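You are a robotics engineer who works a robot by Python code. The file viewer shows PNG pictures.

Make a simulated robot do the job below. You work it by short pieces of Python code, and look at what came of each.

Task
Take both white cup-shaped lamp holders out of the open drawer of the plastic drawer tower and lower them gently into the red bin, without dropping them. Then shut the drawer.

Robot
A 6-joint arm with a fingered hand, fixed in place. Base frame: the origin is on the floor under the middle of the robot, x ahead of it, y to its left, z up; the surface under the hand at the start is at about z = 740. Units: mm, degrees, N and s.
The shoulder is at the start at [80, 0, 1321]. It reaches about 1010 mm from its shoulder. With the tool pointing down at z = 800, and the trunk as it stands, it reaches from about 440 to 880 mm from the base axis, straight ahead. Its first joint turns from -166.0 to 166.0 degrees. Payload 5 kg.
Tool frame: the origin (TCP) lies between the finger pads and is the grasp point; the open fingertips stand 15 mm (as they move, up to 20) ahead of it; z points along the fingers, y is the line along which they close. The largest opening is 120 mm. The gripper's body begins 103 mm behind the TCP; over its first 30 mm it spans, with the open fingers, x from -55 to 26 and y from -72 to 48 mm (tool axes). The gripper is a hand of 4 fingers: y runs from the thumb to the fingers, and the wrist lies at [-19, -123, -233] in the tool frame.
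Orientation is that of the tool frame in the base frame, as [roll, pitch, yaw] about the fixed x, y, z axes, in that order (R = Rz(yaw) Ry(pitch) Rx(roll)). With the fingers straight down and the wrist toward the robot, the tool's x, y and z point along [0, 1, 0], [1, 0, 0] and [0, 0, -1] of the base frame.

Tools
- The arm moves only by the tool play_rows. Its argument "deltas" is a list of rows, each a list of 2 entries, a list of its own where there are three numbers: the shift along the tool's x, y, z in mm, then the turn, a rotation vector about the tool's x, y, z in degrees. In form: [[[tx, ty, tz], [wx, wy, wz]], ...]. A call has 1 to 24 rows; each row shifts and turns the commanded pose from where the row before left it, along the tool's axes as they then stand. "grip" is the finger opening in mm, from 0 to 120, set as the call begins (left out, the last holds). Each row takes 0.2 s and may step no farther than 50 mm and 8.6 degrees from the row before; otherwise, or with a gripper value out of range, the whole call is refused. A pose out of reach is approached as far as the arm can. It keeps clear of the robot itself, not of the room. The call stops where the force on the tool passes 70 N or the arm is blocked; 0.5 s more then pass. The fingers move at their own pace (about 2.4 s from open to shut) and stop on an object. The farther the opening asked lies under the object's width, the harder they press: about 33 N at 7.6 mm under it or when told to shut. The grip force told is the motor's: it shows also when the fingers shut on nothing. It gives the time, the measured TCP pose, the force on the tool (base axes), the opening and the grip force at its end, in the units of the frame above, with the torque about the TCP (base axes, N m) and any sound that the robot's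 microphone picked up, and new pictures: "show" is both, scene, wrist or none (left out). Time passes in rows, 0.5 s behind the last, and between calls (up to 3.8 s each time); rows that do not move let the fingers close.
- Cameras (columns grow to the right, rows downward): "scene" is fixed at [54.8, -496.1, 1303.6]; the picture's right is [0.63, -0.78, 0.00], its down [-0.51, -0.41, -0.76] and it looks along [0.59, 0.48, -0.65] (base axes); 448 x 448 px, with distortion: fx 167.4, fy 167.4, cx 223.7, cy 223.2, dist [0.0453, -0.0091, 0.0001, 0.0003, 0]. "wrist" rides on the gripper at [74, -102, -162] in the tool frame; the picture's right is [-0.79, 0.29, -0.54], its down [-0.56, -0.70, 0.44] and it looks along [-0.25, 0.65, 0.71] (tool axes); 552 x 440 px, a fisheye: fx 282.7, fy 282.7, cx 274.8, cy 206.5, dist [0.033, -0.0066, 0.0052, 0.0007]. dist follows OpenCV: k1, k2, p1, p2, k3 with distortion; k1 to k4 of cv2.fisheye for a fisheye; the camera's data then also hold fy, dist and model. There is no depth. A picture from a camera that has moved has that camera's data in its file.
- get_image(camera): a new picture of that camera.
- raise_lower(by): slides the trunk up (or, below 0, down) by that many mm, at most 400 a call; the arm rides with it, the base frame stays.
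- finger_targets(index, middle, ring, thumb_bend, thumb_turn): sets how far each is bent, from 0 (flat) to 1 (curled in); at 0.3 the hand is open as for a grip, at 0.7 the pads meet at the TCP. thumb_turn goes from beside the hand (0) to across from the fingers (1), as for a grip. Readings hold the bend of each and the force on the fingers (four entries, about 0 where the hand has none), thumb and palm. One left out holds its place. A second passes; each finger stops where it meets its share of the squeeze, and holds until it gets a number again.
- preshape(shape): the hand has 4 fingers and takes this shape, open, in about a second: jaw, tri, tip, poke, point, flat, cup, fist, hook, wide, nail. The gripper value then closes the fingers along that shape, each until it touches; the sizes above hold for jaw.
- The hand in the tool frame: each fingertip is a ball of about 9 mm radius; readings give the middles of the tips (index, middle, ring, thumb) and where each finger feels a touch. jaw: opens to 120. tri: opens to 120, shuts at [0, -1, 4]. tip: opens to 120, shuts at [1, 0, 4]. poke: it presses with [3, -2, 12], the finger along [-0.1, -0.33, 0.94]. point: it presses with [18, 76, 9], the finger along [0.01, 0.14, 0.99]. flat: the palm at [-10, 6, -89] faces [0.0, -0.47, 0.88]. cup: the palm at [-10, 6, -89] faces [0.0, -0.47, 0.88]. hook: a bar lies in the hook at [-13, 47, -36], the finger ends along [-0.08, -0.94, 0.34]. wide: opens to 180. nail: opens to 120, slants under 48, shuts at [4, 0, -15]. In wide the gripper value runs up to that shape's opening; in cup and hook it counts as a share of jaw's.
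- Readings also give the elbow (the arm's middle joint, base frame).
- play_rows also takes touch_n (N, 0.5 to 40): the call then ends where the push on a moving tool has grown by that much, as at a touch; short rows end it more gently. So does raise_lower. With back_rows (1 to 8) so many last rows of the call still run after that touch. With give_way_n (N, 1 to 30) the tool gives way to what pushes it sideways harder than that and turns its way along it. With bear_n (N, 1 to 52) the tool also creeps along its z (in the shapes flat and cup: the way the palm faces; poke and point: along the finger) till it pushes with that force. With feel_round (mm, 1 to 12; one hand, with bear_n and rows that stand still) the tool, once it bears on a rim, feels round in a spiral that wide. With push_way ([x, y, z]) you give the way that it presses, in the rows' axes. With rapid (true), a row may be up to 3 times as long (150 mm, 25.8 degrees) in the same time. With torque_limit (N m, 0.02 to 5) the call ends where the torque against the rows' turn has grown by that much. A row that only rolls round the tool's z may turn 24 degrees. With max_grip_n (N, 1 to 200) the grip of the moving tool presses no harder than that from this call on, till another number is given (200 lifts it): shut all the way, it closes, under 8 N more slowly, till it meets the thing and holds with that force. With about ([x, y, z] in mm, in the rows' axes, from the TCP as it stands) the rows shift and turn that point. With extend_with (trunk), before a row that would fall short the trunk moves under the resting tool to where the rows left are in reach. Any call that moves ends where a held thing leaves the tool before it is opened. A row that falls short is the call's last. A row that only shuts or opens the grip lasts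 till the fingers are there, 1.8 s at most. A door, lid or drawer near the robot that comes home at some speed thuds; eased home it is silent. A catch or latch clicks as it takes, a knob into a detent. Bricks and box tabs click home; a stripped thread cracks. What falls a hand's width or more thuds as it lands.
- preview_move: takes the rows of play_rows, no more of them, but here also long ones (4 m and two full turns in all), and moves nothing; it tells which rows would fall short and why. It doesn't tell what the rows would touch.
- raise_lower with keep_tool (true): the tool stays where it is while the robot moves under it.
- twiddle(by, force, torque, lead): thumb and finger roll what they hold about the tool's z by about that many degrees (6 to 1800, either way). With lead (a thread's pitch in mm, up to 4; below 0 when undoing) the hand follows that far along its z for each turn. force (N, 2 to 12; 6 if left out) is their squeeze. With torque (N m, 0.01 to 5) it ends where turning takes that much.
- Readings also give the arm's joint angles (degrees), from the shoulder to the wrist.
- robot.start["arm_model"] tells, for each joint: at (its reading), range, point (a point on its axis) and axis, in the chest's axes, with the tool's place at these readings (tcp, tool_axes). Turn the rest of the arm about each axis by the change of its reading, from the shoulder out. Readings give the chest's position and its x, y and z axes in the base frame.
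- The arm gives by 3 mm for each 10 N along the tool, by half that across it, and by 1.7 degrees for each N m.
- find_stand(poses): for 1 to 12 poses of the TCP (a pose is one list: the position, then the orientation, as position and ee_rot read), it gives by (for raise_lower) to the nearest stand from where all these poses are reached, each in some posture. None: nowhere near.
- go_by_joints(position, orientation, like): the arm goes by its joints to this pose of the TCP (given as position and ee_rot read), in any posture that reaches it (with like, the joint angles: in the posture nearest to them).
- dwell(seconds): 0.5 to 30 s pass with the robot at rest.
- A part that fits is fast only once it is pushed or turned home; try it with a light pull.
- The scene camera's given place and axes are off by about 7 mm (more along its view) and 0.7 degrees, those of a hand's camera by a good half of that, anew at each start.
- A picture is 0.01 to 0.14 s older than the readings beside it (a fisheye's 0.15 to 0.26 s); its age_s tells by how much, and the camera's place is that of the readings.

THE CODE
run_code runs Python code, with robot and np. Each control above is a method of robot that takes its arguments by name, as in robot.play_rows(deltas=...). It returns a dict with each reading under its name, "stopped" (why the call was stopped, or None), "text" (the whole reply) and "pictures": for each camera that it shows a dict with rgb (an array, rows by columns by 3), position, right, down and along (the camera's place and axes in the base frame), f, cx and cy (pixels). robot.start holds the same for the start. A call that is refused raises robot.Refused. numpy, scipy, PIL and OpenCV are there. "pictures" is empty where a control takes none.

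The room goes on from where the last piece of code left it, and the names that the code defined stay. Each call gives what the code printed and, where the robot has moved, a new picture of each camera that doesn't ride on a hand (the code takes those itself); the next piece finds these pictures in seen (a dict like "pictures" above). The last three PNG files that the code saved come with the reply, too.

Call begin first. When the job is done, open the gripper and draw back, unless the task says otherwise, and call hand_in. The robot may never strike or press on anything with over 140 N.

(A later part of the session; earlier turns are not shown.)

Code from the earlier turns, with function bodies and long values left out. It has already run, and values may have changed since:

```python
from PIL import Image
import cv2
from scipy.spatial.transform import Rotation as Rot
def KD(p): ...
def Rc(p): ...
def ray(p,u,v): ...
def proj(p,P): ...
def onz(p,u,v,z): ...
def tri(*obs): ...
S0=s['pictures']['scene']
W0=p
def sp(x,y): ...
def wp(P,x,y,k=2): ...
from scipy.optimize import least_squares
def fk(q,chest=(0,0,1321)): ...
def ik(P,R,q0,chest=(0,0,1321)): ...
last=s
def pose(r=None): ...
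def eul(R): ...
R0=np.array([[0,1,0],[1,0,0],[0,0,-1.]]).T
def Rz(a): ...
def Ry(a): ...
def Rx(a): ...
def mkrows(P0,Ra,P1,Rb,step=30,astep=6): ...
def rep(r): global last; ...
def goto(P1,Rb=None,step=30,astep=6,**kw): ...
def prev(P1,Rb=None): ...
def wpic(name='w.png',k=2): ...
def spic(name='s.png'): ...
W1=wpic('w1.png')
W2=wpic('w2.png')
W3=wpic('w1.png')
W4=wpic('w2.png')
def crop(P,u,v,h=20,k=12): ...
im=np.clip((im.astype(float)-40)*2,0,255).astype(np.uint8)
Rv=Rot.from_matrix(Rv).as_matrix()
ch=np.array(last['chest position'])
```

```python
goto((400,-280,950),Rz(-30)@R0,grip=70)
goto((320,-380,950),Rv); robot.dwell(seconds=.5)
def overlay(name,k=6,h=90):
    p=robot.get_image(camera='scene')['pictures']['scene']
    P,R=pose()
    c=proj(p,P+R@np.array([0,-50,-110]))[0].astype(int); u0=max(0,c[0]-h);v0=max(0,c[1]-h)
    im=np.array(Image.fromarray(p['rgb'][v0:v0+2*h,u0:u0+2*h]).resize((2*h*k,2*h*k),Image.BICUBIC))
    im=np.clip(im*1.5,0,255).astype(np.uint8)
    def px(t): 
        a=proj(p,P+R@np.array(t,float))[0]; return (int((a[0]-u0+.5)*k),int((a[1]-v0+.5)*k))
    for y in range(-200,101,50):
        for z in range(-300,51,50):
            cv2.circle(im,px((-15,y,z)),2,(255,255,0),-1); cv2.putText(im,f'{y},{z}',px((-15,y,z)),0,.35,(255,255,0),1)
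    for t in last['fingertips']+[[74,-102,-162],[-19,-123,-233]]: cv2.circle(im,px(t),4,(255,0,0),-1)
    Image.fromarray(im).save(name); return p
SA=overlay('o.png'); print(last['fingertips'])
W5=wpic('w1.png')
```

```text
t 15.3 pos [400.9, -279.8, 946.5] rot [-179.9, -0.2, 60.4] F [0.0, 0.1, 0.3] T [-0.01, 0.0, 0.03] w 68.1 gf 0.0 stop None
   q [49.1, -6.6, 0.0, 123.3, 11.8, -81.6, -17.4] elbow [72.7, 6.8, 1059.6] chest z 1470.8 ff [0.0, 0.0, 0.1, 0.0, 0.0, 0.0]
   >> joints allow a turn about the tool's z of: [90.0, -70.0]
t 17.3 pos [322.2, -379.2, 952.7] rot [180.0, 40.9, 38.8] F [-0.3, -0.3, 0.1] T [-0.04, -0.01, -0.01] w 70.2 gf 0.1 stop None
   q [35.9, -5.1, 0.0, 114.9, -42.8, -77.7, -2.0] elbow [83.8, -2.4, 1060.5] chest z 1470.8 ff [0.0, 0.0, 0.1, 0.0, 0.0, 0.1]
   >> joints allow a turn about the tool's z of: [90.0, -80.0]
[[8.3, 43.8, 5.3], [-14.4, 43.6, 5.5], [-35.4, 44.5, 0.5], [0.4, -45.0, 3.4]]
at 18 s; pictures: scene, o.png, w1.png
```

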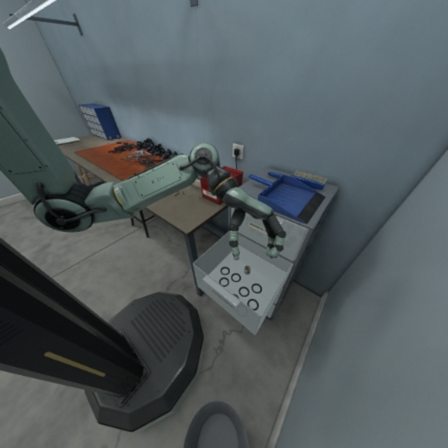

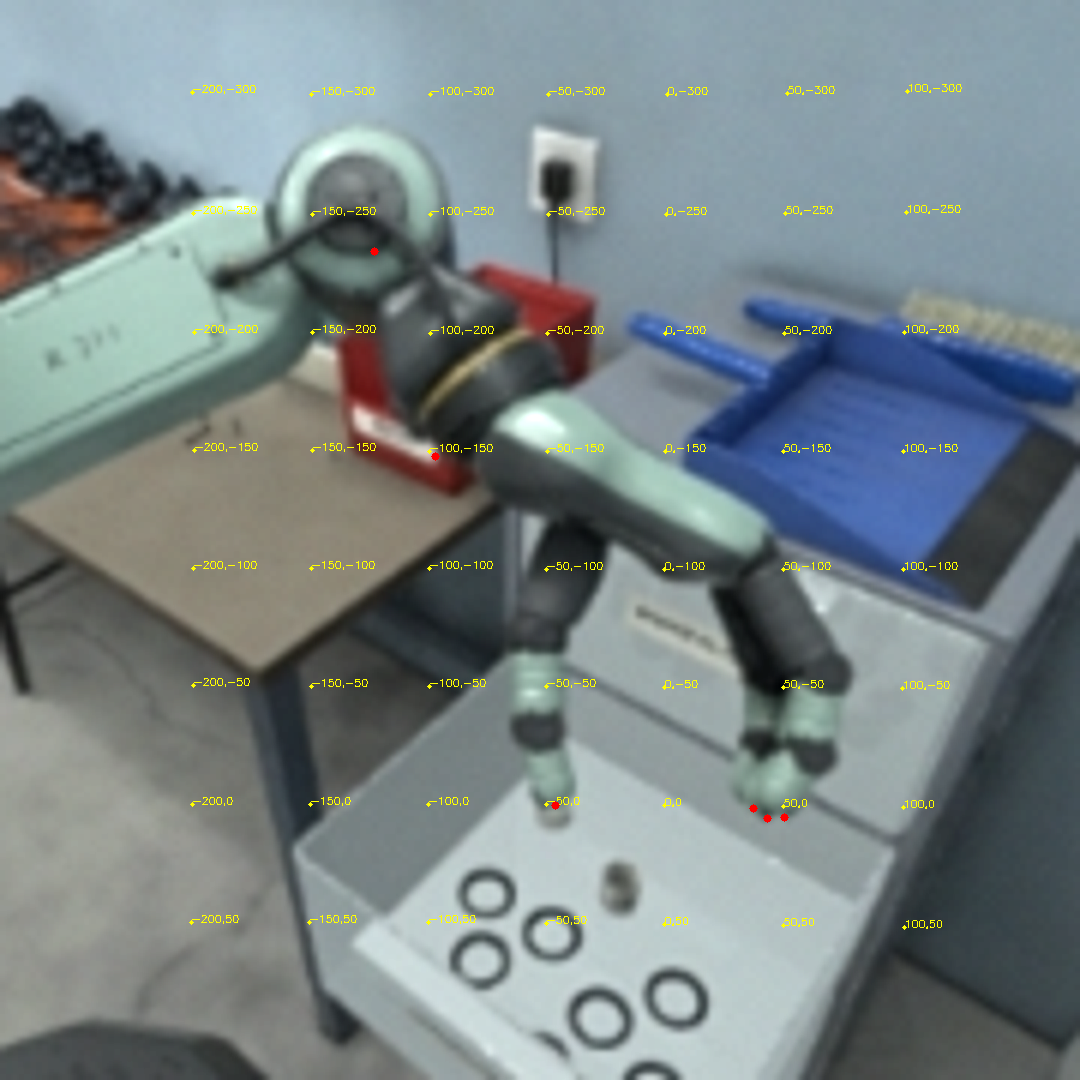

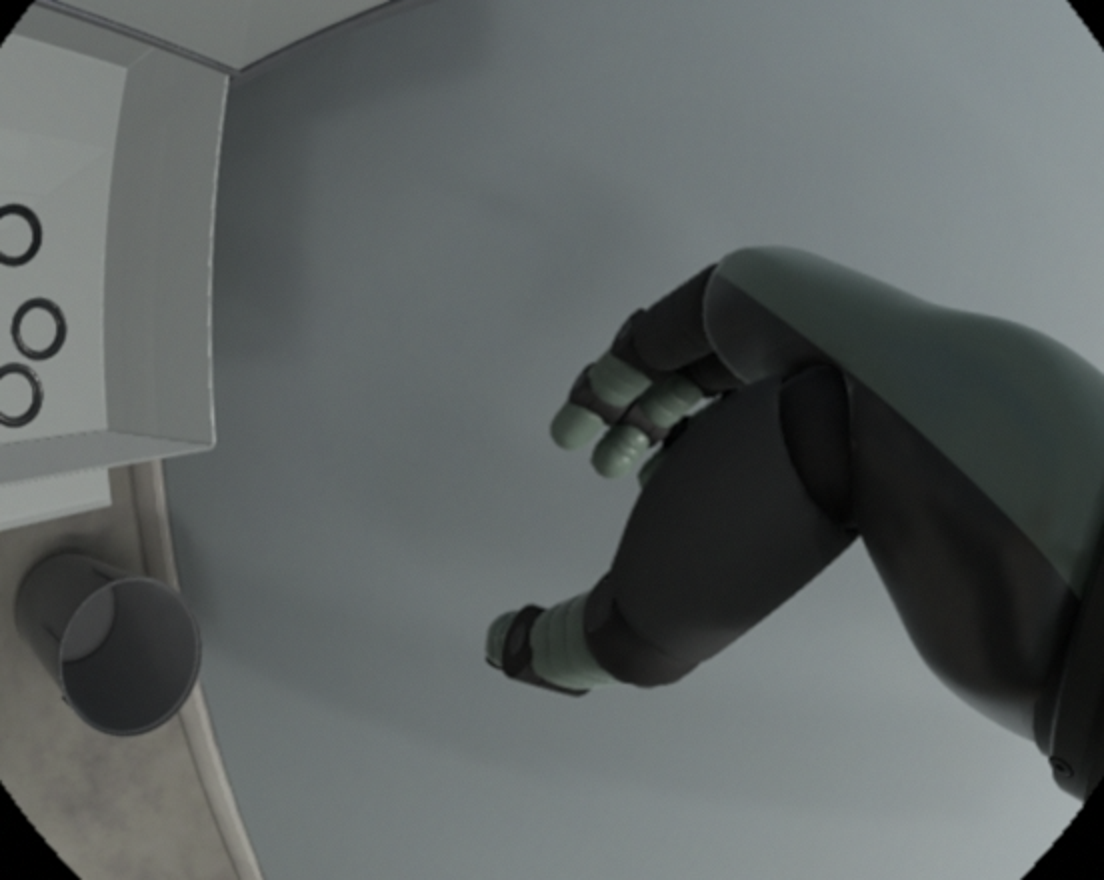

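```python
def seg(a,b,r1,r2=None,n=6):
    r2=r1 if r2 is None else r2
    return [np.r_[np.array(a)*(1-t)+np.array(b)*t,r1*(1-t)+r2*t] for t in np.linspace(0,1,n)]
def handmodel(op):
    H={}
    t=op/2+9; pip=40+op*0.32
    H['fing']=sum([seg((x,35,-95),(x,pip,-48),12)+seg((x,pip,-48),(xt,t,zt),11,9) for x,xt,zt in((16,8,5),(-14,-14,5),(-45,-36,0))],[])
    H['thumb']=seg((0,-40,-110),(0,-42-op*.2,-55),20,14)+seg((0,-42-op*.2,-55),(0,-t,3),14,10)
    H['palm']=sum([seg((x,32,-103),(x,-48,-148),17,26) for x in(8,-15,-40)],[])
    H['wrist']=seg((-19,-68,-160),(-19,-123,-233),37)+seg((-39,-123,-233),(1,-123,-233),42,n=3)
    H['cam']=seg((74,-102,-162),(20,-90,-185),28,20,4)
    return {k:np.array(v) for k,v in H.items()}
OBS={'tower':([606,-466,657],[960,-74,890]),'uhandle':([574,-364,850],[610,-178,882]),
 'lwall':([318,-94,450],[700,-88,658]),'rwall':([318,-452,450],[700,-445,658]),'fwall':([316,-450,450],[324,-90,658]),
 'handle':([290,-364,630],[320,-178,660]),'bwall':([694,-450,450],[700,-90,658]),'frame':([606,-92,0],[960,-74,890]),
 'bench':([385,0,710],[960,1500,748]),'floor':([318,-450,440],[700,-90,455]),'pan':([610,-450,890],[900,-90,955]),
 'binL':([655,163,750],[885,172,878]),'binR':([655,22,750],[885,31,878]),'binB':([872,22,750],[885,172,878]),'binF':([650,22,750],[662,172,825]),'tester':([740,190,745],[900,420,850])}
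def sd(S,b):
    lo,hi=np.array(b[0]),np.array(b[1]); q=np.maximum(lo-S[:,:3],S[:,:3]-hi)
    return (np.linalg.norm(np.maximum(q,0),axis=1)+np.minimum(q.max(1),0)-S[:,3]).min()
def clear(P,R,op=70,chz=None,q0=None,n=4,skip=('floor',)):
    parts={k:np.c_[v[:,:3]@R.T+P,v[:,3]] for k,v in handmodel(op).items()}
    q=e=None
    if chz:
        ch=np.array([0,0,chz]); q,e=ik(np.array(P,float),R,q0 if q0 is not None else [20,0,0,70,0,-60,0],ch); pts=fk(q,ch)[2]
        parts['fore']=np.array(seg(pts[3],pts[5],58,42,10))
    out=sorted([(round(sd(S,b)),k,o) for k,S in parts.items() for o,b in OBS.items() if o not in skip])
    return out[:n],q,e
def ori(yaw,pitch,roll): return Rz(yaw)@Ry(-pitch)@Rx(roll)@R0
print(ori(0,10,15))
for ypr in [(0,0,0),(20,0,10),(20,5,10),(25,5,5),(25,10,5),(15,5,15),(20,10,10),(25,10,0),(30,10,0),(20,15,5)]:
    R=ori(*ypr)
    print(ypr,clear(np.array([598,-148,480]),R,70,1230))
    print('      up',clear(np.array([590,-150,515]),R,70,1230)[0])
```

```text
[[-0.   1.   0.2]
 [ 1.   0.   0.3]
 [ 0.3  0.2 -1. ]]
(0, 0, 0) ([(-27, 'cam', 'lwall'), (20, 'palm', 'lwall'), (22, 'fing', 'bwall'), (26, 'fing', 'lwall')], array([ 23. ,  10.2,   0. ,  65.2,  20.3, -42.5, -34. ]), np.float64(6.173498174127012e-13))
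      up [(-6, 'cam', 'lwall'), (6, 'palm', 'tower'), (22, 'palm', 'lwall'), (28, 'fing', 'lwall')]
(20, 0, 10) ([(7, 'fing', 'bwall'), (14, 'fing', 'lwall'), (16, 'fing', 'frame'), (19, 'cam', 'lwall')], array([ 30.2,  21.8,   0. ,  46.7,  41.2, -56.8, -66.5]), np.float64(2.98038479387473e-13))
      up [(1, 'palm', 'tower'), (15, 'fing', 'bwall'), (16, 'fing', 'lwall'), (18, 'fing', 'frame')]
(20, 5, 10) ([(11, 'fing', 'bwall'), (15, 'fing', 'lwall'), (17, 'fing', 'frame'), (24, 'cam', 'lwall')], array([ 32. ,  20.6,   0. ,  46.5,  47.7, -55.7, -73. ]), np.float64(2.582304794514688e-13))
      up [(8, 'palm', 'tower'), (17, 'fing', 'lwall'), (19, 'fing', 'bwall'), (19, 'fing', 'frame')]
(25, 5, 5) ([(7, 'fing', 'lwall'), (9, 'fing', 'frame'), (10, 'fing', 'bwall'), (21, 'cam', 'lwall')], array([ 31. ,  19.3,   0. ,  49.4,  45.9, -55.7, -77.1]), np.float64(3.2836056116210856e-13))
      up [(4, 'palm', 'tower'), (9, 'fing', 'lwall'), (11, 'fing', 'frame'), (18, 'fing', 'bwall')]
(25, 10, 5) ([(9, 'fing', 'lwall'), (11, 'fing', 'frame'), (15, 'fing', 'bwall'), (27, 'cam', 'lwall')], array([ 32.9,  18.7,   0. ,  47.7,  53.2, -55. , -84.3]), np.float64(1.7741541473736202e-12))
      up [(9, 'palm', 'tower'), (11, 'fing', 'lwall'), (13, 'fing', 'frame'), (23, 'fing', 'bwall')]
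(15, 5, 15) ([(12, 'fing', 'bwall'), (24, 'fing', 'lwall'), (26, 'fing', 'frame'), (28, 'cam', 'lwall')], array([ 33. ,  21.8,   0. ,  43.4,  50.3, -55.5, -69.8]), np.float64(3.654029762556043e-13))
      up [(10, 'palm', 'tower'), (20, 'fing', 'bwall'), (26, 'fing', 'lwall'), (28, 'fing', 'frame')]
(20, 10, 10) ([(15, 'fing', 'bwall'), (17, 'fing', 'lwall'), (19, 'fing', 'frame'), (29, 'cam', 'lwall')], array([ 33.7,  19.9,   0. ,  45. ,  54.9, -55. , -80.4]), np.float64(1.172908855008292e-11))
      up [(14, 'palm', 'tower'), (19, 'fing', 'lwall'), (21, 'fing', 'frame'), (23, 'fing', 'bwall')]
(25, 10, 0) ([(5, 'fing', 'lwall'), (7, 'fing', 'frame'), (13, 'cam', 'lwall'), (17, 'fing', 'bwall')], array([ 31.6,  15.1,   0. ,  53.7,  51.2, -51.5, -83.7]), np.float64(3.932487666518926e-13))
      up [(7, 'fing', 'lwall'), (9, 'fing', 'frame'), (9, 'palm', 'tower'), (15, 'cam', 'lwall')]
(30, 10, 0) ([(2, 'fing', 'lwall'), (4, 'fing', 'frame'), (15, 'fing', 'bwall'), (23, 'palm', 'lwall')], array([ 32.3,  17.6,   0. ,  50. ,  52.3, -54.9, -89.1]), np.float64(2.3230227730223843e-12))
      up [(4, 'fing', 'lwall'), (6, 'fing', 'frame'), (6, 'palm', 'tower'), (23, 'fing', 'bwall')]
(20, 15, 5) ([(15, 'fing', 'lwall'), (17, 'fing', 'frame'), (19, 'cam', 'lwall'), (21, 'fing', 'bwall')], array([ 34.1,  15.7,   0. ,  49.5,  60.4, -51.3, -87.3]), np.float64(5.4873934514785874e-12))
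      up [(16, 'palm', 'tower'), (17, 'fing', 'lwall'), (19, 'fing', 'frame'), (21, 'cam', 'lwall')]
at 18 s; pictures: none, as the robot has not moved
```

```python
for ypr in [(10,10,15),(5,10,18),(10,12,15),(0,10,20),(5,12,20),(15,12,12)]:
    R=ori(*ypr)
    print(ypr,clear(np.array([598,-148,480]),R,70,1230))
    for P in [(592,-149,515),(540,-170,520),(500,-190,600),(480,-190,760)]: print('      ',P,clear(np.array(P),R,70,1230,n=2))
print()
for ypr in [(0,10,15),(10,10,15),(-10,10,15),(0,5,0),(0,0,0),(10,5,5)]:
    R=ori(*ypr)
    for P in [(770,110,785),(770,120,785)]: print(ypr,P,clear(np.array(P),R,60,1400,n=3))
print()
for ypr in [(0,0,0),(0,5,0),(-10,5,0),(0,8,0)]:
    R=ori(*ypr)
    for P in [(557,-255,480),(552,-255,520),(490,-255,600),(480,-255,760)]: print(ypr,P,clear(np.array(P),R,70,1230,n=3))
```

```text
88e-13))
(0, 10, 20) ([(12, 'cam', 'lwall'), (28, 'fing', 'bwall'), (31, 'fore', 'fwall'), (31, 'fore', 'handle')], array([ 34.3,  15.4,   0. ,  49.3,  58.7, -47.8, -64.2]), np.float64(2.5856415036205195e-13))
       (592, -149, 515) ([(15, 'cam', 'lwall'), (18, 'palm', 'tower')], array([ 34.9,  11.3,   0. ,  61.8,  53. , -53. , -55.6]), np.float64(6.731146688404841e-12))
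       (540, -170, 520) ([(27, 'fore', 'fwall'), (27, 'fore', 'handle')], array([ 41.6,   6.5,   0. ,  69.1,  52.5, -59.6, -57.9]), np.float64(4.6637639039356e-13))
       (500, -190, 600) ([(40, 'fing', 'tower'), (72, 'palm', 'tower')], array([ 47.7,   1.5,   0. ,  88.9,  48.5, -73.7, -49.7]), np.float64(4.1589164935511977e-13))
       (480, -190, 760) ([(39, 'fing', 'uhandle'), (58, 'fing', 'tower')], array([ 49.9,   2.6,   0. , 114.9,  46.9, -93.8, -31.2]), np.float64(4.1605182036417417e-13))
(5, 12, 20) ([(24, 'cam', 'lwall'), (24, 'fing', 'bwall'), (32, 'fing', 'lwall'), (33, 'fore', 'fwall')], array([ 35.6,  18.2,   0. ,  43.8,  62.8, -51.1, -73.1]), np.float64(6.844001106398879e-13))
       (592, -149, 515) ([(19, 'palm', 'tower'), (26, 'cam', 'lwall')], array([ 36.2,  13.5,   0. ,  57.7,  56.9, -56.2, -63.6]), np.float64(3.71497115615921e-13))
       (540, -170, 520) ([(25, 'fore', 'fwall'), (25, 'fore', 'handle')], array([ 42.8,   8.6,   0. ,  65.3,  55.6, -62.9, -65. ]), np.float64(1.425915733192725e-11))
       (500, -190, 600) ([(37, 'fing', 'tower'), (69, 'palm', 'tower')], array([ 48.7,   3.3,   0. ,  85.8,  51.5, -76.7, -55.8]), np.float64(3.1314367102600933e-13))
       (480, -190, 760) ([(40, 'fing', 'uhandle'), (54, 'fing', 'tower')], array([ 50.9,   3.9,   0. , 112.3,  50.7, -95.6, -36.1]), np.float64(1.7578492128992855e-13))
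(15, 12, 12) ([(19, 'fing', 'bwall'), (23, 'fing', 'lwall'), (24, 'cam', 'lwall'), (25, 'fing', 'frame')], array([ 34.4,  18.2,   0. ,  46.1,  58.3, -52.8, -79.1]), np.float64(1.1175300040783321e-11))
       (592, -149, 515) ([(16, 'palm', 'tower'), (24, 'fing', 'lwall')], array([ 34.9,  13.9,   0. ,  59.2,  53.3, -58.2, -70.6]), np.float64(3.2661265455733177e-13))
       (540, -170, 520) ([(38, 'fore', 'handle'), (39, 'fore', 'fwall')], array([ 41.3,   8.9,   0. ,  67. ,  52.4, -64.8, -72.4]), np.float64(6.842032576759261e-13))
       (500, -190, 600) ([(29, 'fing', 'tower'), (62, 'palm', 'tower')], array([ 47.2,   3.9,   0. ,  87. ,  49.1, -78.9, -64. ]), np.float64(3.755489873947348e-13))
       (480, -190, 760) ([(36, 'fing', 'uhandle'), (49, 'fing', 'tower')], array([ 49.3,   5.1,   0. , 112.8,  49.2, -98.3, -45. ]), np.float64(1.7759791576849226e-13))

(0, 10, 15) (770, 110, 785) ([(-6, 'palm', 'binR'), (-1, 'fing', 'binR'), (10, 'wrist', 'binR')], array([ -3.3,  23.1,   0. ,  63.3,  15.1, -38.9,  -0.4]), np.float64(3.189056887379535e-13))
(0, 10, 15) (770, 120, 785) ([(2, 'palm', 'binR'), (9, 'fing', 'binR'), (15, 'wrist', 'binR')], array([ -4.4,  23.2,   0. ,  63.1,  13.9, -38.6,   1.2]), np.float64(5.284889781455944e-13))
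(10, 10, 15) (770, 110, 785) ([(-7, 'palm', 'binR'), (4, 'fing', 'binR'), (6, 'wrist', 'binR')], array([ -0.5,  25.8,   0. ,  58.8,  28.8, -42.2, -19.7]), np.float64(3.743107939656609e-13))
(10, 10, 15) (770, 120, 785) ([(-1, 'palm', 'binR'), (8, 'wrist', 'binR'), (14, 'fing', 'binR')], array([ -1.5,  25.9,   0. ,  58.8,  27.9, -41.7, -18.4]), np.float64(5.946307553476513e-13))
(-10, 10, 15) (770, 110, 785) ([(-5, 'palm', 'binR'), (-4, 'fing', 'binR'), (17, 'thumb', 'bench')], array([ -6.6,  21.5,   0. ,  65.7,  -0.8, -38.1,  20.8]), np.float64(1.951169847808474e-13))
(-10, 10, 15) (770, 120, 785) ([(5, 'palm', 'binR'), (6, 'fing', 'binR'), (17, 'thumb', 'bench')], array([ -7.7,  21.7,   0. ,  65.3,  -2.2, -38.1,  22.6]), np.float64(2.461597894002721e-13))
(0, 5, 0) (770, 110, 785) ([(21, 'thumb', 'bench'), (22, 'fing', 'binR'), (24, 'palm', 'binR')], array([ -9.4,  26.4,   0. ,  62.3,  -8.5, -47.4,  12.8]), np.float64(1.489289332172754e-13))
(0, 5, 0) (770, 120, 785) ([(15, 'fing', 'binL'), (20, 'palm', 'binL'), (21, 'thumb', 'bench')], array([-10.4,  26.7,   0. ,  61.8,  -9.5, -47.4,  14.2]), np.float64(4.239692542286638e-13))
(0, 0, 0) (770, 110, 785) ([(22, 'fing', 'binR'), (23, 'fing', 'bench'), (23, 'palm', 'binR')], array([ -9.1,  29.8,   0. ,  58.7,  -6.9, -52. ,  11.5]), np.float64(6.539105571575027e-14))
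(0, 0, 0) (770, 120, 785) ([(15, 'fing', 'binL'), (19, 'palm', 'binL'), (23, 'fing', 'bench')], array([-10.1,  30.1,   0. ,  58.1,  -7.7, -51.9,  12.8]), np.float64(3.1690857319358834e-13))
(10, 5, 5) (770, 110, 785) ([(16, 'palm', 'binR'), (19, 'fing', 'binR'), (20, 'fing', 'binL')], array([ -4.7,  27.2,   0. ,  60.6,  10.4, -46.5,  -8.1]), np.float64(2.508034170031609e-13))
(10, 5, 5) (770, 120, 785) ([(10, 'fing', 'binL'), (21, 'thumb', 'bench'), (24, 'palm', 'binR')], array([ -5.8,  27.3,   0. ,  60.3,   9.5, -46.3,  -6.7]), np.float64(3.523061546787309e-13))

(0, 0, 0) (557, -255, 480) ([(54, 'fore', 'fwall'), (54, 'fore', 'handle'), (54, 'palm', 'tower')], array([ 37.8,  13.3,   0. ,  60.8,  30. , -47.5, -53. ]), np.float64(1.7160351384822423e-13))
(0, 0, 0) (552, -255, 520) ([(23, 'palm', 'tower'), (34, 'fing', 'tower'), (62, 'cam', 'lwall')], array([ 38.2,  10.5,   0. ,  71.8,  27.1, -54.8, -48.5]), np.float64(4.079340499790989e-13))
(0, 0, 0) (490, -255, 600) ([(42, 'fing', 'tower'), (67, 'palm', 'tower'), (94, 'cam', 'fwall')], array([ 43.7,   2.3,   0. ,  95.5,  26. , -71.2, -46.3]), np.float64(1.916878547242005e-13))
(0, 0, 0) (480, -255, 760) ([(36, 'fing', 'uhandle'), (45, 'palm', 'uhandle'), (52, 'fing', 'tower')], array([ 44.7,   7.1,   0. , 117.7,  25.2, -96. , -35.5]), np.float64(1.857987871383339e-12))
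(0, 5, 0) (557, -255, 480) ([(37, 'fore', 'fwall'), (37, 'fore', 'handle'), (58, 'palm', 'tower')], array([ 39.4,  11.5,   0. ,  61.2,  37.3, -44.4, -59.9]), np.float64(6.812220465665408e-13))
(0, 5, 0) (552, -255, 520) ([(27, 'palm', 'tower'), (36, 'fing', 'tower'), (60, 'cam', 'lwall')], array([ 39.8,   8.6,   0. ,  72.3,  33.3, -51.3, -54.1]), np.float64(4.913385945682039e-13))
(0, 5, 0) (490, -255, 600) ([(46, 'fing', 'tower'), (76, 'palm', 'tower'), (79, 'cam', 'fwall')], array([ 45.7,   0.3,   0. ,  95.9,  31.3, -67.4, -50.5]), np.float64(2.440107690931341e-13))
(0, 5, 0) (480, -255, 760) ([(39, 'fing', 'uhandle'), (54, 'palm', 'uhandle'), (56, 'fing', 'tower')], array([ 46.8,   4.5,   0. , 118.7,  29.2, -91.4, -37.6]), np.float64(6.268191875028636e-12))
(-10, 5, 0) (557, -255, 480) ([(34, 'fore', 'fwall'), (34, 'fore', 'handle'), (40, 'cam', 'lwall')], array([ 36.8,   8.8,   0. ,  64.9,  28.9, -38.6, -43.9]), np.float64(3.196377107229462e-13))
(-10, 5, 0) (552, -255, 520) ([(27, 'palm', 'tower'), (35, 'fing', 'tower'), (42, 'cam', 'lwall')], array([ 37.2,   6.1,   0. ,  75.5,  25.3, -45.8, -39.2]), np.float64(2.2622487544423702e-11))
(-10, 5, 0) (490, -255, 600) ([(44, 'fing', 'tower'), (75, 'palm', 'tower'), (87, 'cam', 'fwall')], array([ 43.1,  -2.3,   0. ,  98.7,  24.5, -61.7, -38.1]), np.float64(4.576366519285385e-13))
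(-10, 5, 0) (480, -255, 760) ([(37, 'fing', 'uhandle'), (53, 'palm', 'uhandle'), (54, 'fing', 'tower')], array([ 44.2,   2.1,   0. , 121.7,  22.1, -87.3, -27.9]), np.float64(2.6080903846417597e-13))
(0, 8, 0) (557, -255, 480) ([(27, 'fore', 'fwall'), (27, 'fore', 'handle'), (44, 'wrist', 'fwall')], array([ 40.4,  10.6,   0. ,  61. ,  42.4, -42.8, -64.8]), np.float64(5.007031662112367e-13))
(0, 8, 0) (552, -255, 520) ([(31, 'palm', 'tower'), (38, 'fing', 'tower'), (52, 'fore', 'handle')], array([ 40.8,   7.6,   0. ,  72.2,  37.5, -49.3, -58. ]), np.float64(2.3488450941861937e-13))
(0, 8, 0) (490, -255, 600) ([(49, 'fing', 'tower'), (70, 'cam', 'fwall'), (70, 'cam', 'handle')], array([ 47. ,  -0.8,   0. ,  95.8,  34.7, -65.2, -53.3]), np.float64(3.9189265498758034e-13))
(0, 8, 0) (480, -255, 760) ([(40, 'fing', 'uhandle'), (59, 'fing', 'tower'), (60, 'palm', 'uhandle')], array([ 48.1,   3. ,   0. , 119.1,  31.8, -88.6, -39.1]), np.float64(3.4926246416259078e-12))
at 18 s; pictures: none, as the robot has not moved
```

```python
for z in (748,755): print('bin floor',z,onz(*wp(W1,357,327),z),onz(*wp(W1,455,394),z))
print('front wall top L',tri(wp(W1,243,462),wp(W2,114,93)), 'R',tri(wp(W1,375,546),wp(W2,193,150)))
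RG1=ori(15,12,12)
goto((450,-250,900),RG1)
goto((470,-200,800),RG1)
rep(robot.raise_lower(by=-220,keep_tool=True))
robot.dwell(seconds=.5); W6=wpic('w1.png')
```

```text
bin floor 748 [882.5 163.6 748. ] [884.4  33.2 748. ]
bin floor 755 [876.9 162.6 755. ] [878.8  34.1 755. ]
front wall top L (array([663.1, 159.8, 806.1]), array([2.1, 2.1])) R (array([659.1,  38.2, 813. ]), array([1.6, 1.6]))
t 21.3 pos [448.7, -249.7, 897.6] rot [167.6, -11.6, 108.0] F [1.3, -0.5, 0.6] T [-0.02, 0.03, 0.01] w 70.2 gf 0.2 stop None
   q [57.9, 6.1, 0.0, 93.9, 50.4, -93.1, -64.4] elbow [124.5, -69.2, 1071.7] chest z 1470.8 ff [0.0, 0.0, 0.0, 0.0, 0.0, 0.0]
   >> joints allow a turn about the tool's z of: [140.0, -50.0]
t 22.5 pos [471.0, -200.9, 800.5] rot [167.8, -11.8, 107.1] F [-0.3, 0.4, -0.3] T [-0.01, -0.01, 0.02] w 70.2 gf 0.1 stop None
   q [51.3, 3.2, 0.0, 80.7, 50.6, -77.3, -71.8] elbow [117.5, -48.1, 1066.5] chest z 1470.9 ff [0.0, 0.1, 0.0, 0.1, 0.0, 0.0]
   >> joints allow a turn about the tool's z of: [180.0, -110.0]
t 26.1 pos [471.1, -200.6, 800.5] rot [167.8, -11.7, 107.1] F [0.3, 0.4, -0.4] T [0.01, -0.01, 0.0] w 70.2 gf 0.0 stop None
   q [51.4, 6.4, 0.0, 114.6, 50.3, -101.4, -43.6] elbow [134.7, -66.0, 850.4] chest z 1252.0 ff [0.0, 0.1, 0.1, 0.0, 0.0, 0.0]
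at 27 s; pictures: scene, w1.png
```

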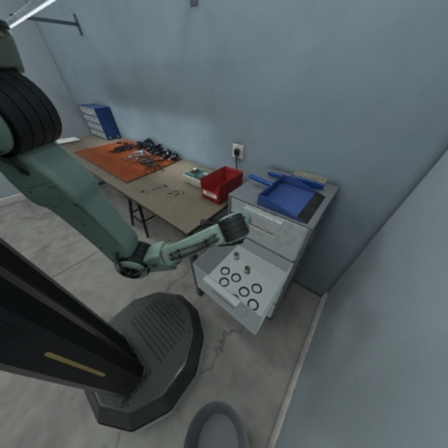

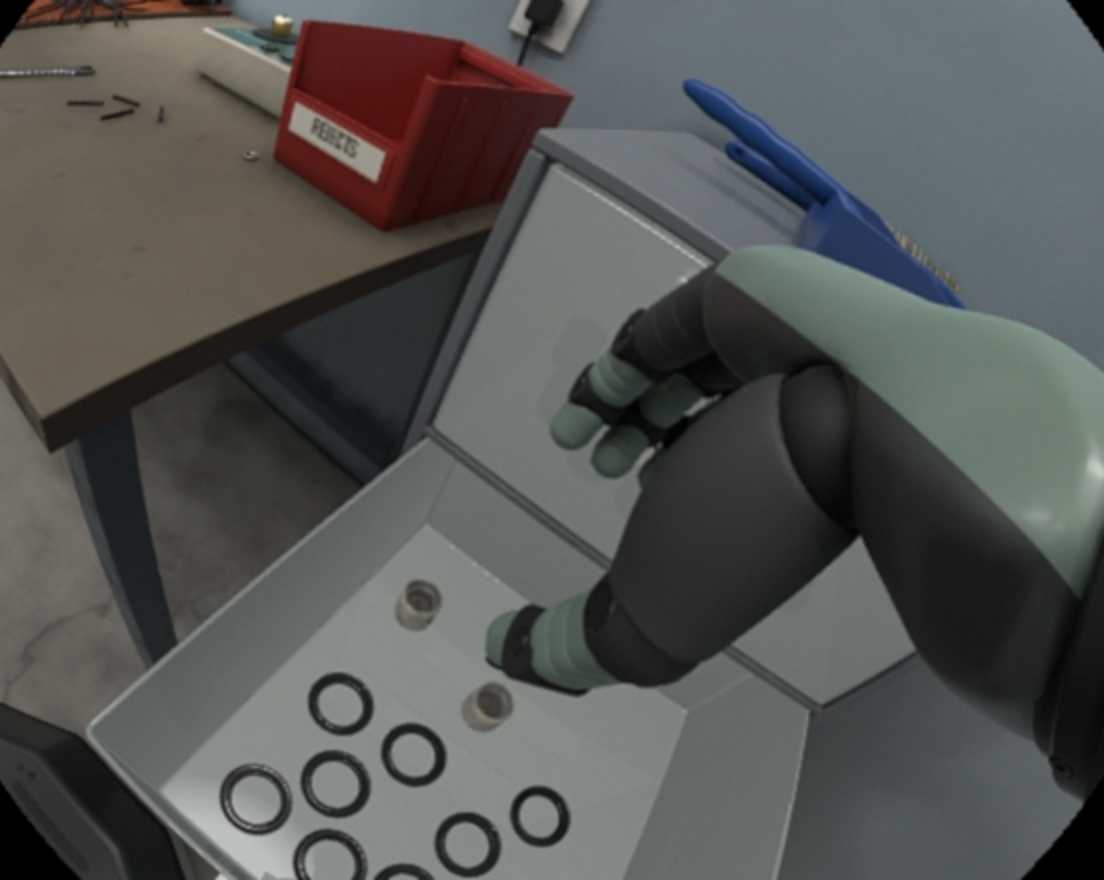

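```python
P,R=pose()
print((proj(W6,[P+R@np.array(t) for t in last['fingertips']])+.5)*2-.5)
print('h1',tri(wp(W2,262,463),wp(W3,274,360),wp(W4,321,428),wp(W6,422,597)))
print('h2',tri(wp(W2,318,540),wp(W3,348,459),wp(W4,431,501),wp(W6,493,701)))
print(clear(np.array([598,-148,478]),RG1,70,1252))
goto((495,-190,680),RG1)
goto((525,-170,560),RG1,step=15,touch_n=8)
robot.dwell(seconds=.5); W7=wpic('w1.png'); spic()
```

```text
[[557.6 433.7]
 [599.8 463.9]
 [644.7 483.8]
 [502.9 642.5]]
h1 (array([ 598.5, -148.4,  491.4]), array([1.8, 0.7, 1. , 1.5]))
h2 (array([ 557. , -255. ,  492.8]), array([0.9, 1.5, 1.3, 2.1]))
([(19, 'fing', 'bwall'), (23, 'fing', 'lwall'), (24, 'cam', 'lwall'), (25, 'fing', 'frame')], array([ 34.4,  22.4,   0. ,  34.2,  63.7, -49.1, -87.7]), np.float64(2.5119736788375255e-12))
t 28.0 pos [495.2, -188.2, 679.7] rot [167.7, -12.0, 107.7] F [-0.1, -0.7, -0.2] T [0.02, 0.01, -0.02] w 70.2 gf 0.0 stop None
   q [47.6, 3.3, 0.0, 97.1, 48.3, -85.6, -57.0] elbow [123.3, -47.4, 850.0] chest z 1252.1 ff [0.0, 0.0, 0.0, 0.0, 0.1, 0.1]
   >> joints allow a turn about the tool's z of: [140.0, -60.0]
t 33.4 pos [525.5, -169.8, 557.1] rot [167.7, -11.9, 107.6] F [0.2, 0.3, -0.8] T [-0.02, 0.02, 0.01] w 70.2 gf 0.1 stop None
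   q [42.8, 6.6, 0.0, 72.5, 51.4, -68.1, -70.5] elbow [144.3, -54.8, 851.2] chest z 1252.1 ff [0.1, 0.0, 0.0, 0.1, 0.0, 0.0]
   >> joints allow a turn about the tool's z of: [220.0, -80.0]
at 34 s; pictures: scene, w1.png, s.png
```

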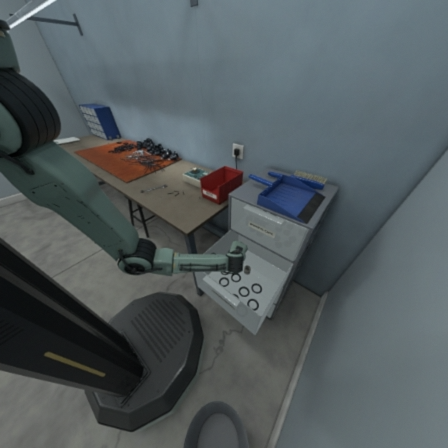

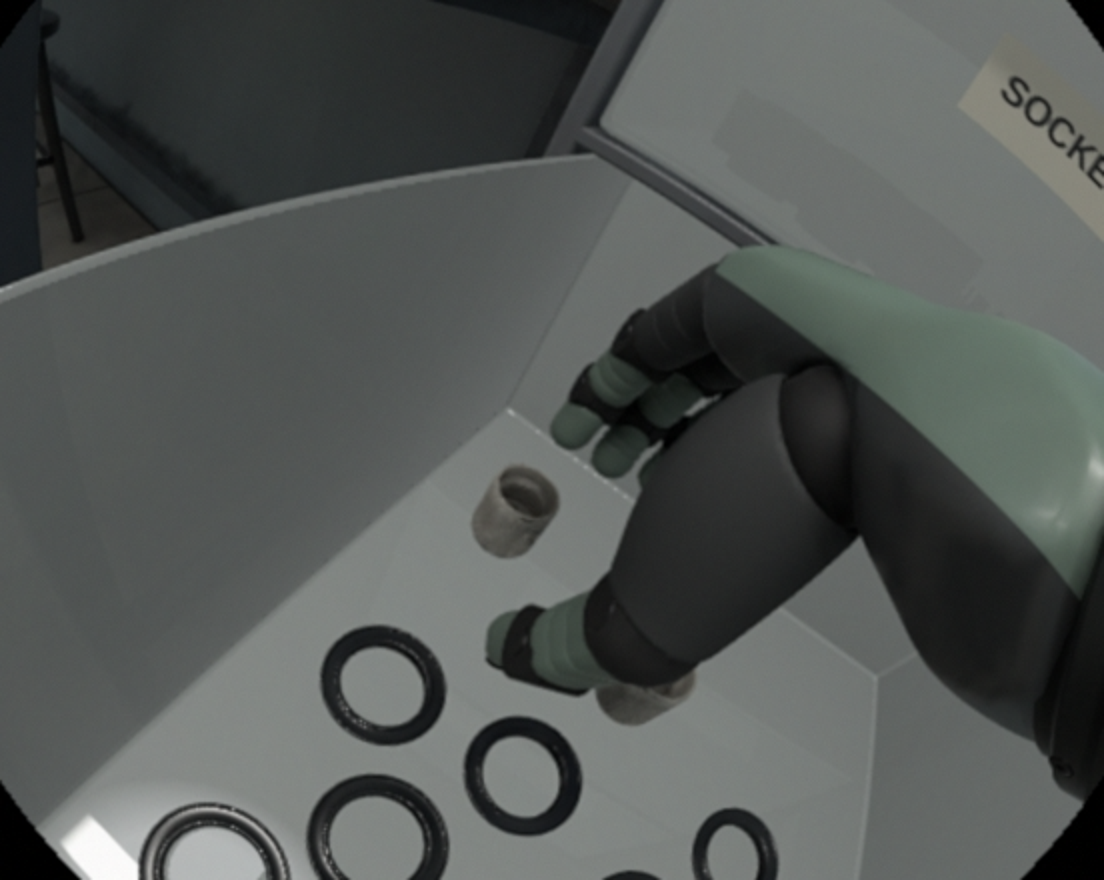

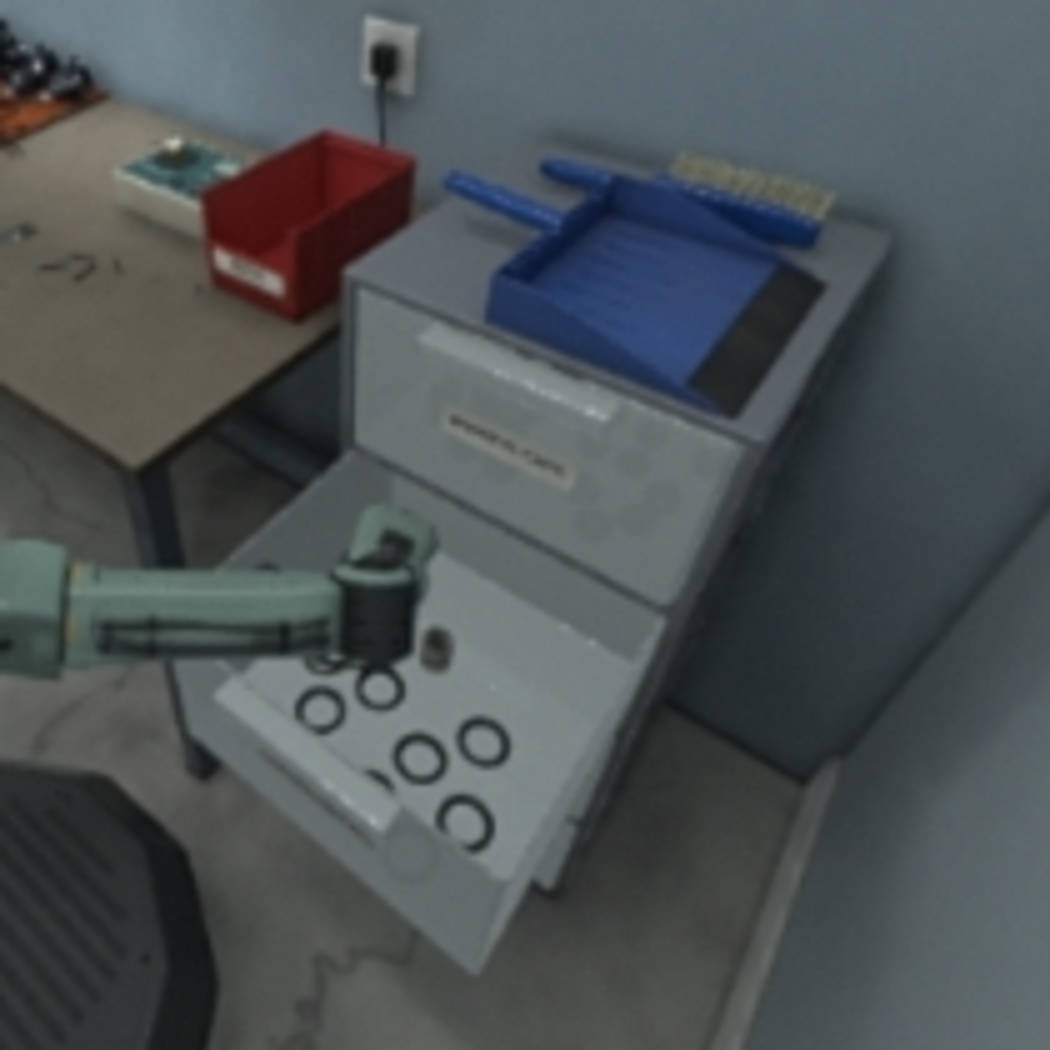

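```python
obs={ 'r1':[(W2,212,551),(W3,199,475),(W4,294,571),(W6,340,703),(W7,383,684)],
'r2':[(W2,266,582),(W3,273,520),(W4,380,584),(W6,413,754),(W7,523,775),(W1,422,811)],
'r3':[(W2,359,621),(W3,401,576),(W4,506,587),(W6,540,816),(W1,501,826),(W7,735,856)],
'r4':[(W2,308,644),(W3,331,607),(W4,462,642),(W6,467,844),(W1,463,854)],
'r5':[(W2,215,609),(W3,199,555),(W4,330,650),(W6,335,784),(W1,382,844),(W7,377,843)],
'r6':[(W2,163,628),(W3,124,580),(W4,274,707),(W6,256,798)],
'h1':[(W2,262,463),(W3,274,360),(W4,321,428),(W6,422,597),(W7,528,492)],
'h2':[(W2,318,540),(W3,348,459),(W4,431,501),(W6,493,701)],
'frr':[(W2,478,538),(W3,549,474),(W4,584,441),(W6,686,711),(W7,877,678),(W5,127,68)],
'frl':[(W2,268,399),(W3,284,291),(W6,426,523),(W7,508,409)],
'rimfr':[(W2,428,818),(W3,548,866),(W4,761,789),(W5,214,444)],
'nut':[(W1,207,492),(W2,85,143),(W0,353,697),(W6,251,155)],
'binBR':[(W1,516,338),(W2,365,38),(W6,572,96)],
'binFRb':[(W1,361,567),(W2,196,206),(W6,385,230)],
}
Pt,Rt=pose(); Rct=Rt.T@Rc(W7); pct=Rt.T@(W7['position']-Pt)
def corr(p,x):
    R=Rc(p); q=dict(p); q['position']=p['position']+R@x[:3]; R2=R@Rot.from_rotvec(np.radians(x[3:6])).as_matrix()
    q['right'],q['down'],q['along']=R2.T; return q
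tips=[(Pt+Rt@np.array(last['fingertips'][0]),571,430),(Pt+Rt@np.array(last['fingertips'][1]),611,459)]
names=list(obs)
X0=np.array([tri(*[wp(*o) for o in obs[n]])[0] for n in names])
def res(x):
    r=[]
    for i,n in enumerate(names):
        for p,u,v in obs[n]: r+=list(proj(corr(p,x),x[6+3*i:9+3*i])[0]-np.array(wp(p,u,v)[1:]))
    for X,u,v in tips: r+=list(proj(corr(W7,x),X)[0]-np.array(wp(W7,u,v)[1:]))
    return np.r_[r,x[:3]/4*.7,x[3:6]/.4*.7]
sol=least_squares(res,np.r_[np.zeros(6),X0.ravel()],loss='soft_l1')
CX=sol.x[:6]; print(CX.round(2).tolist(),np.sqrt(np.mean(sol.fun**2)),np.abs(sol.fun).max())
for i,n in enumerate(names): print(n,X0[i],sol.x[6+3*i:9+3*i])
def drawcyl(p,c,r,z0,z1,name='c.png',h=45,k=10):
    pc=corr(p,CX); u,v=proj(pc,[c[0],c[1],(z0+z1)/2])[0].astype(int)
    im=np.clip(crop(p,u,v,h,k)*1.5,0,255).astype(np.uint8)
    a=np.linspace(0,2*np.pi,40)
    for z in(z0,z1):
        for q in proj(pc,np.c_[c[0]+r*np.cos(a),c[1]+r*np.sin(a),a*0+z]): cv2.circle(im,(int((q[0]-u+h+.5)*k),int((q[1]-v+h+.5)*k)),2,(255,0,0),-1)
    Image.fromarray(im).save(name)
H1=sol.x[6+3*6:9+3*6];H2=sol.x[6+3*7:9+3*7]
drawcyl(W7,H1,19,455,H1[2])
```

```text
[-5.11, 3.11, 4.6, 0.15, -0.13, -0.28] 0.42054894053612546 1.2568224358149678
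r1 [ 480.6 -154.   459.7] [ 479.7 -152.1  454.2]
r2 [ 485.  -228.2  459.3] [ 484.9 -226.3  453.1]
r3 [ 503.2 -349.7  460.3] [ 504.4 -347.6  453.2]
r4 [ 446.1 -307.4  460.1] [ 446.6 -305.9  452.7]
r5 [ 422.6 -192.7  460.8] [ 422.3 -191.1  454.1]
r6 [ 371.4 -153.3  461.5] [ 370.8 -152.   454.2]
h1 [ 597.1 -149.1  494.6] [ 594.1 -146.9  491.3]
h2 [ 557.  -255.   492.8] [ 557.  -252.5  485.9]
frr [ 696.4 -450.9  453.2] [ 694.7 -446.6  448.7]
frl [699.5 -95.4 449.4] [696.4 -92.7 445.2]
rimfr [ 320.1 -447.5  656. ] [ 319.7 -447.9  648.7]
nut [642.6 178.8 747.3] [640.4 180.8 740.8]
binBR [887.   25.3 868.5] [884.   29.3 862.1]
binFRb [662.5  29.9 746.6] [660.3  32.5 740.6]
at 34 s; pictures: c.png
```

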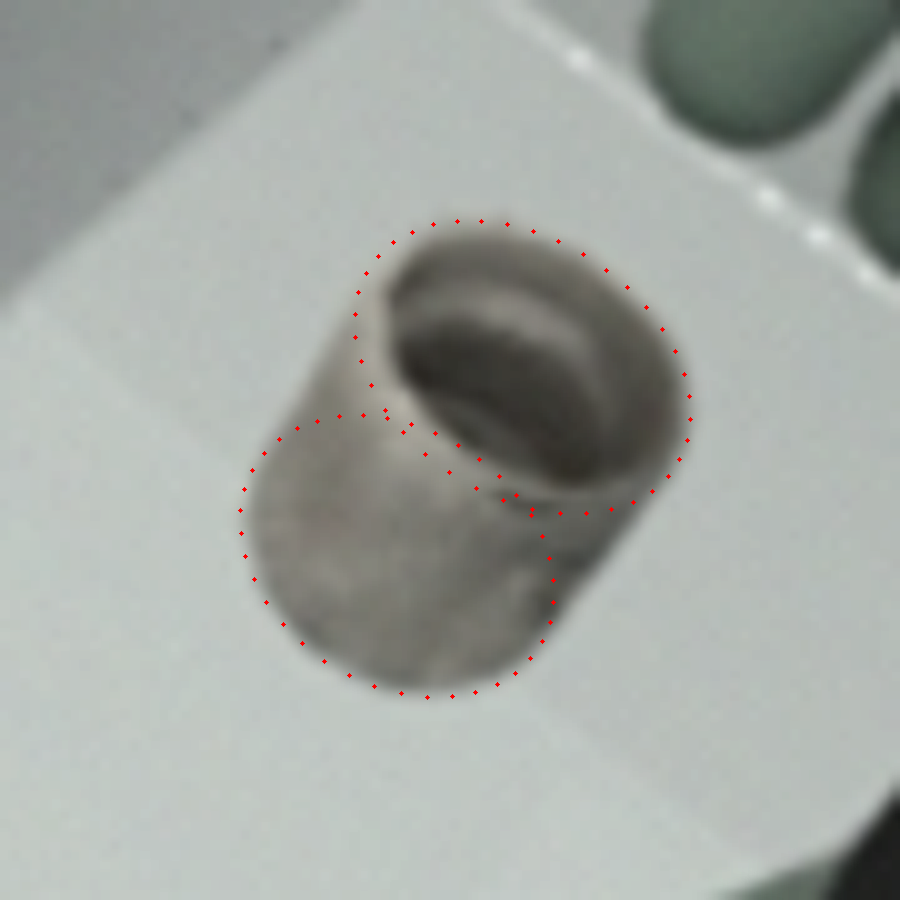

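```python
G1=np.array([596,-147,471.]); T1=G1-RG1@np.array([-2,0,4.]); print(T1)
goto((550,-162,520),RG1,step=10,touch_n=6)
goto(T1+[-6,-3,30],RG1,step=8,touch_n=5)
robot.dwell(seconds=.5); W8=wpic('w1.png'); drawcyl(W8,G1,19,450,488,h=60,k=8)
```

```text
[ 594.8 -146.1  475.2]
t 36.2 pos [548.5, -163.7, 522.8] rot [168.0, -11.5, 107.5] F [-0.1, 0.4, 0.0] T [-0.01, 0.02, 0.02] w 70.2 gf 0.0 stop None
   q [39.7, 10.6, 0.0, 61.4, 53.7, -61.2, -74.9] elbow [168.0, -70.5, 857.4] chest z 1252.1 ff [0.0, 0.0, 0.0, 0.0, 0.1, 0.0]
   >> joints allow a turn about the tool's z of: [180.0, -40.0]
t 38.6 pos [590.8, -148.7, 505.2] rot [168.0, -11.5, 107.5] F [0.4, 0.1, 0.8] T [0.01, 0.04, -0.04] w 70.2 gf 0.0 stop None
   q [34.9, 16.6, 0.0, 49.3, 57.0, -54.0, -77.8] elbow [206.7, -85.6, 874.2] chest z 1252.1 ff [0.0, 0.0, 0.0, 0.0, 0.1, 0.0]
   >> joints allow a turn about the tool's z of: [150.0, -20.0]
at 39 s; pictures: scene, w1.png, c.png
```

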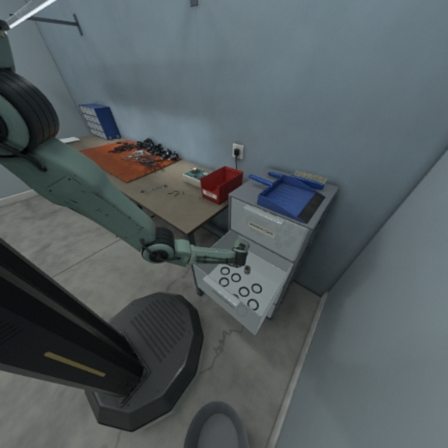

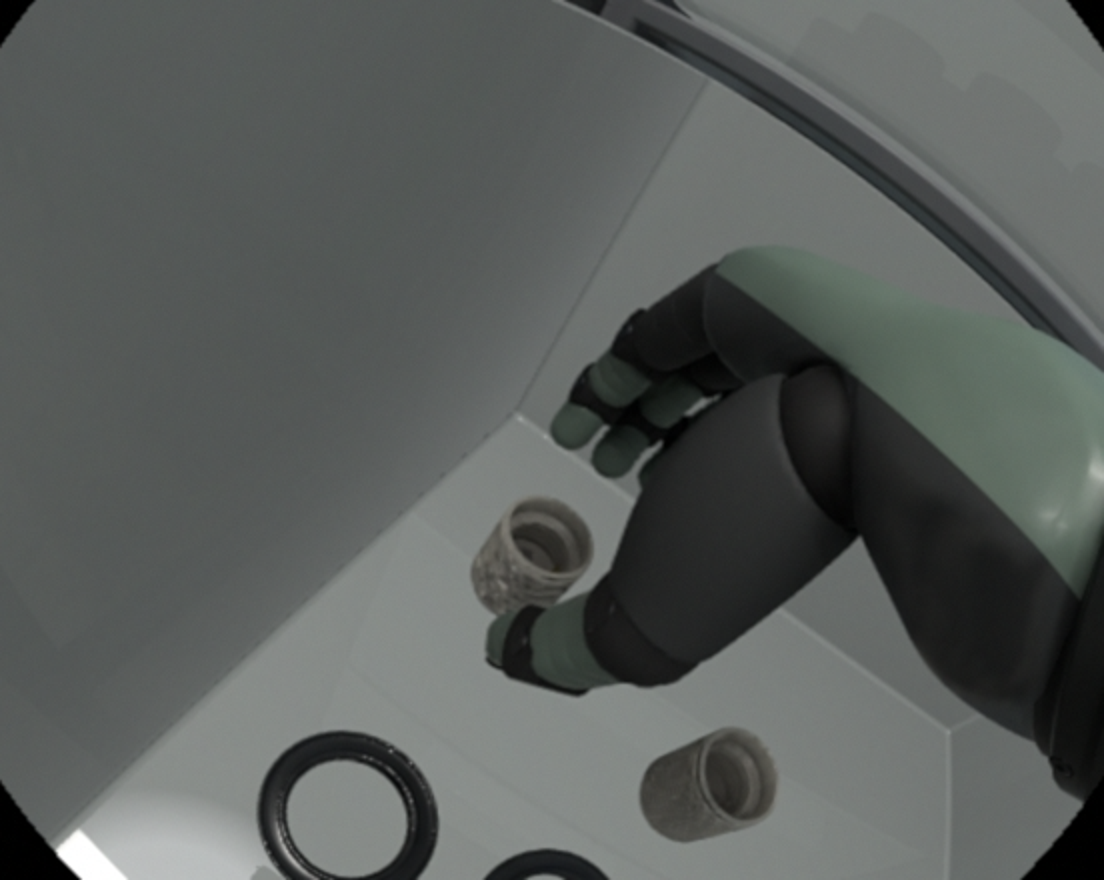

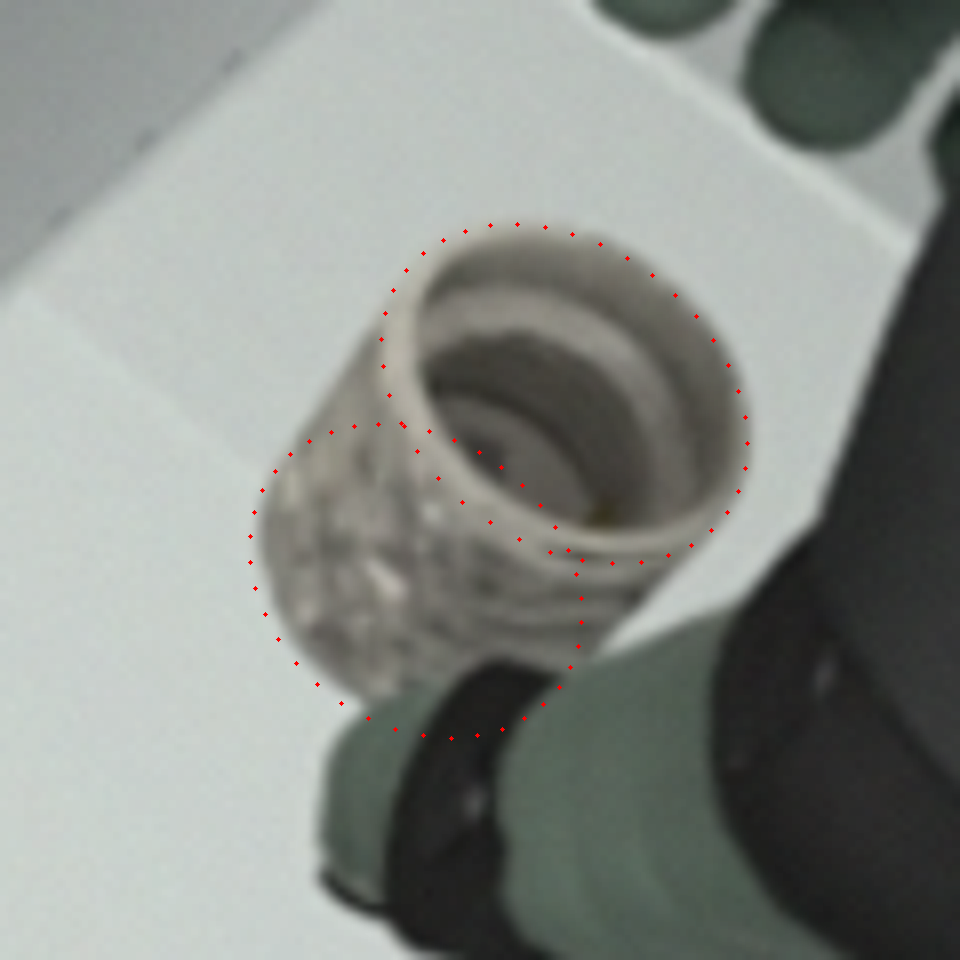

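```python
r=goto(T1+[0,0,1],RG1,step=5,touch_n=4)
W9=wpic('w1.png')
Z=[[0,0,0],[0,0,0]]
if not r['stopped']:
    r=rep(robot.play_rows(deltas=[Z]*8,grip=46,max_grip_n=12))
    W10=wpic('w2.png')
```

```text
t 40.7 pos [595.7, -148.3, 476.3] rot [167.4, -11.6, 107.5] F [-0.4, -0.1, 0.1] T [0.0, 0.02, 0.01] w 70.2 gf 0.1 stop None
   q [34.6, 21.6, 0.0, 35.5, 63.7, -49.6, -87.7] elbow [231.4, -104.3, 887.6] chest z 1251.0 ff [0.0, 0.1, 0.0, 0.0, 0.0, 0.1]
   >> joints allow a turn about the tool's z of: [40.0, -10.0]
t 43.1 pos [595.4, -148.3, 476.1] rot [167.5, -11.7, 107.7] F [0.4, 0.4, 0.5] T [0.0, 0.03, -0.01] w 47.0 gf 0.0 stop None
   q [34.6, 21.6, 0.0, 35.5, 63.7, -49.5, -87.7] elbow [231.4, -104.3, 887.6] chest z 1251.0 ff [0.0, 0.0, 0.0, 0.0, 0.0, 0.0]
   >> mean force: [-0.07, 0.11, -0.04]
   >> joints allow a turn about the tool's z of: [40.0, -10.0]
at 43 s; pictures: scene, w1.png, w2.png
```

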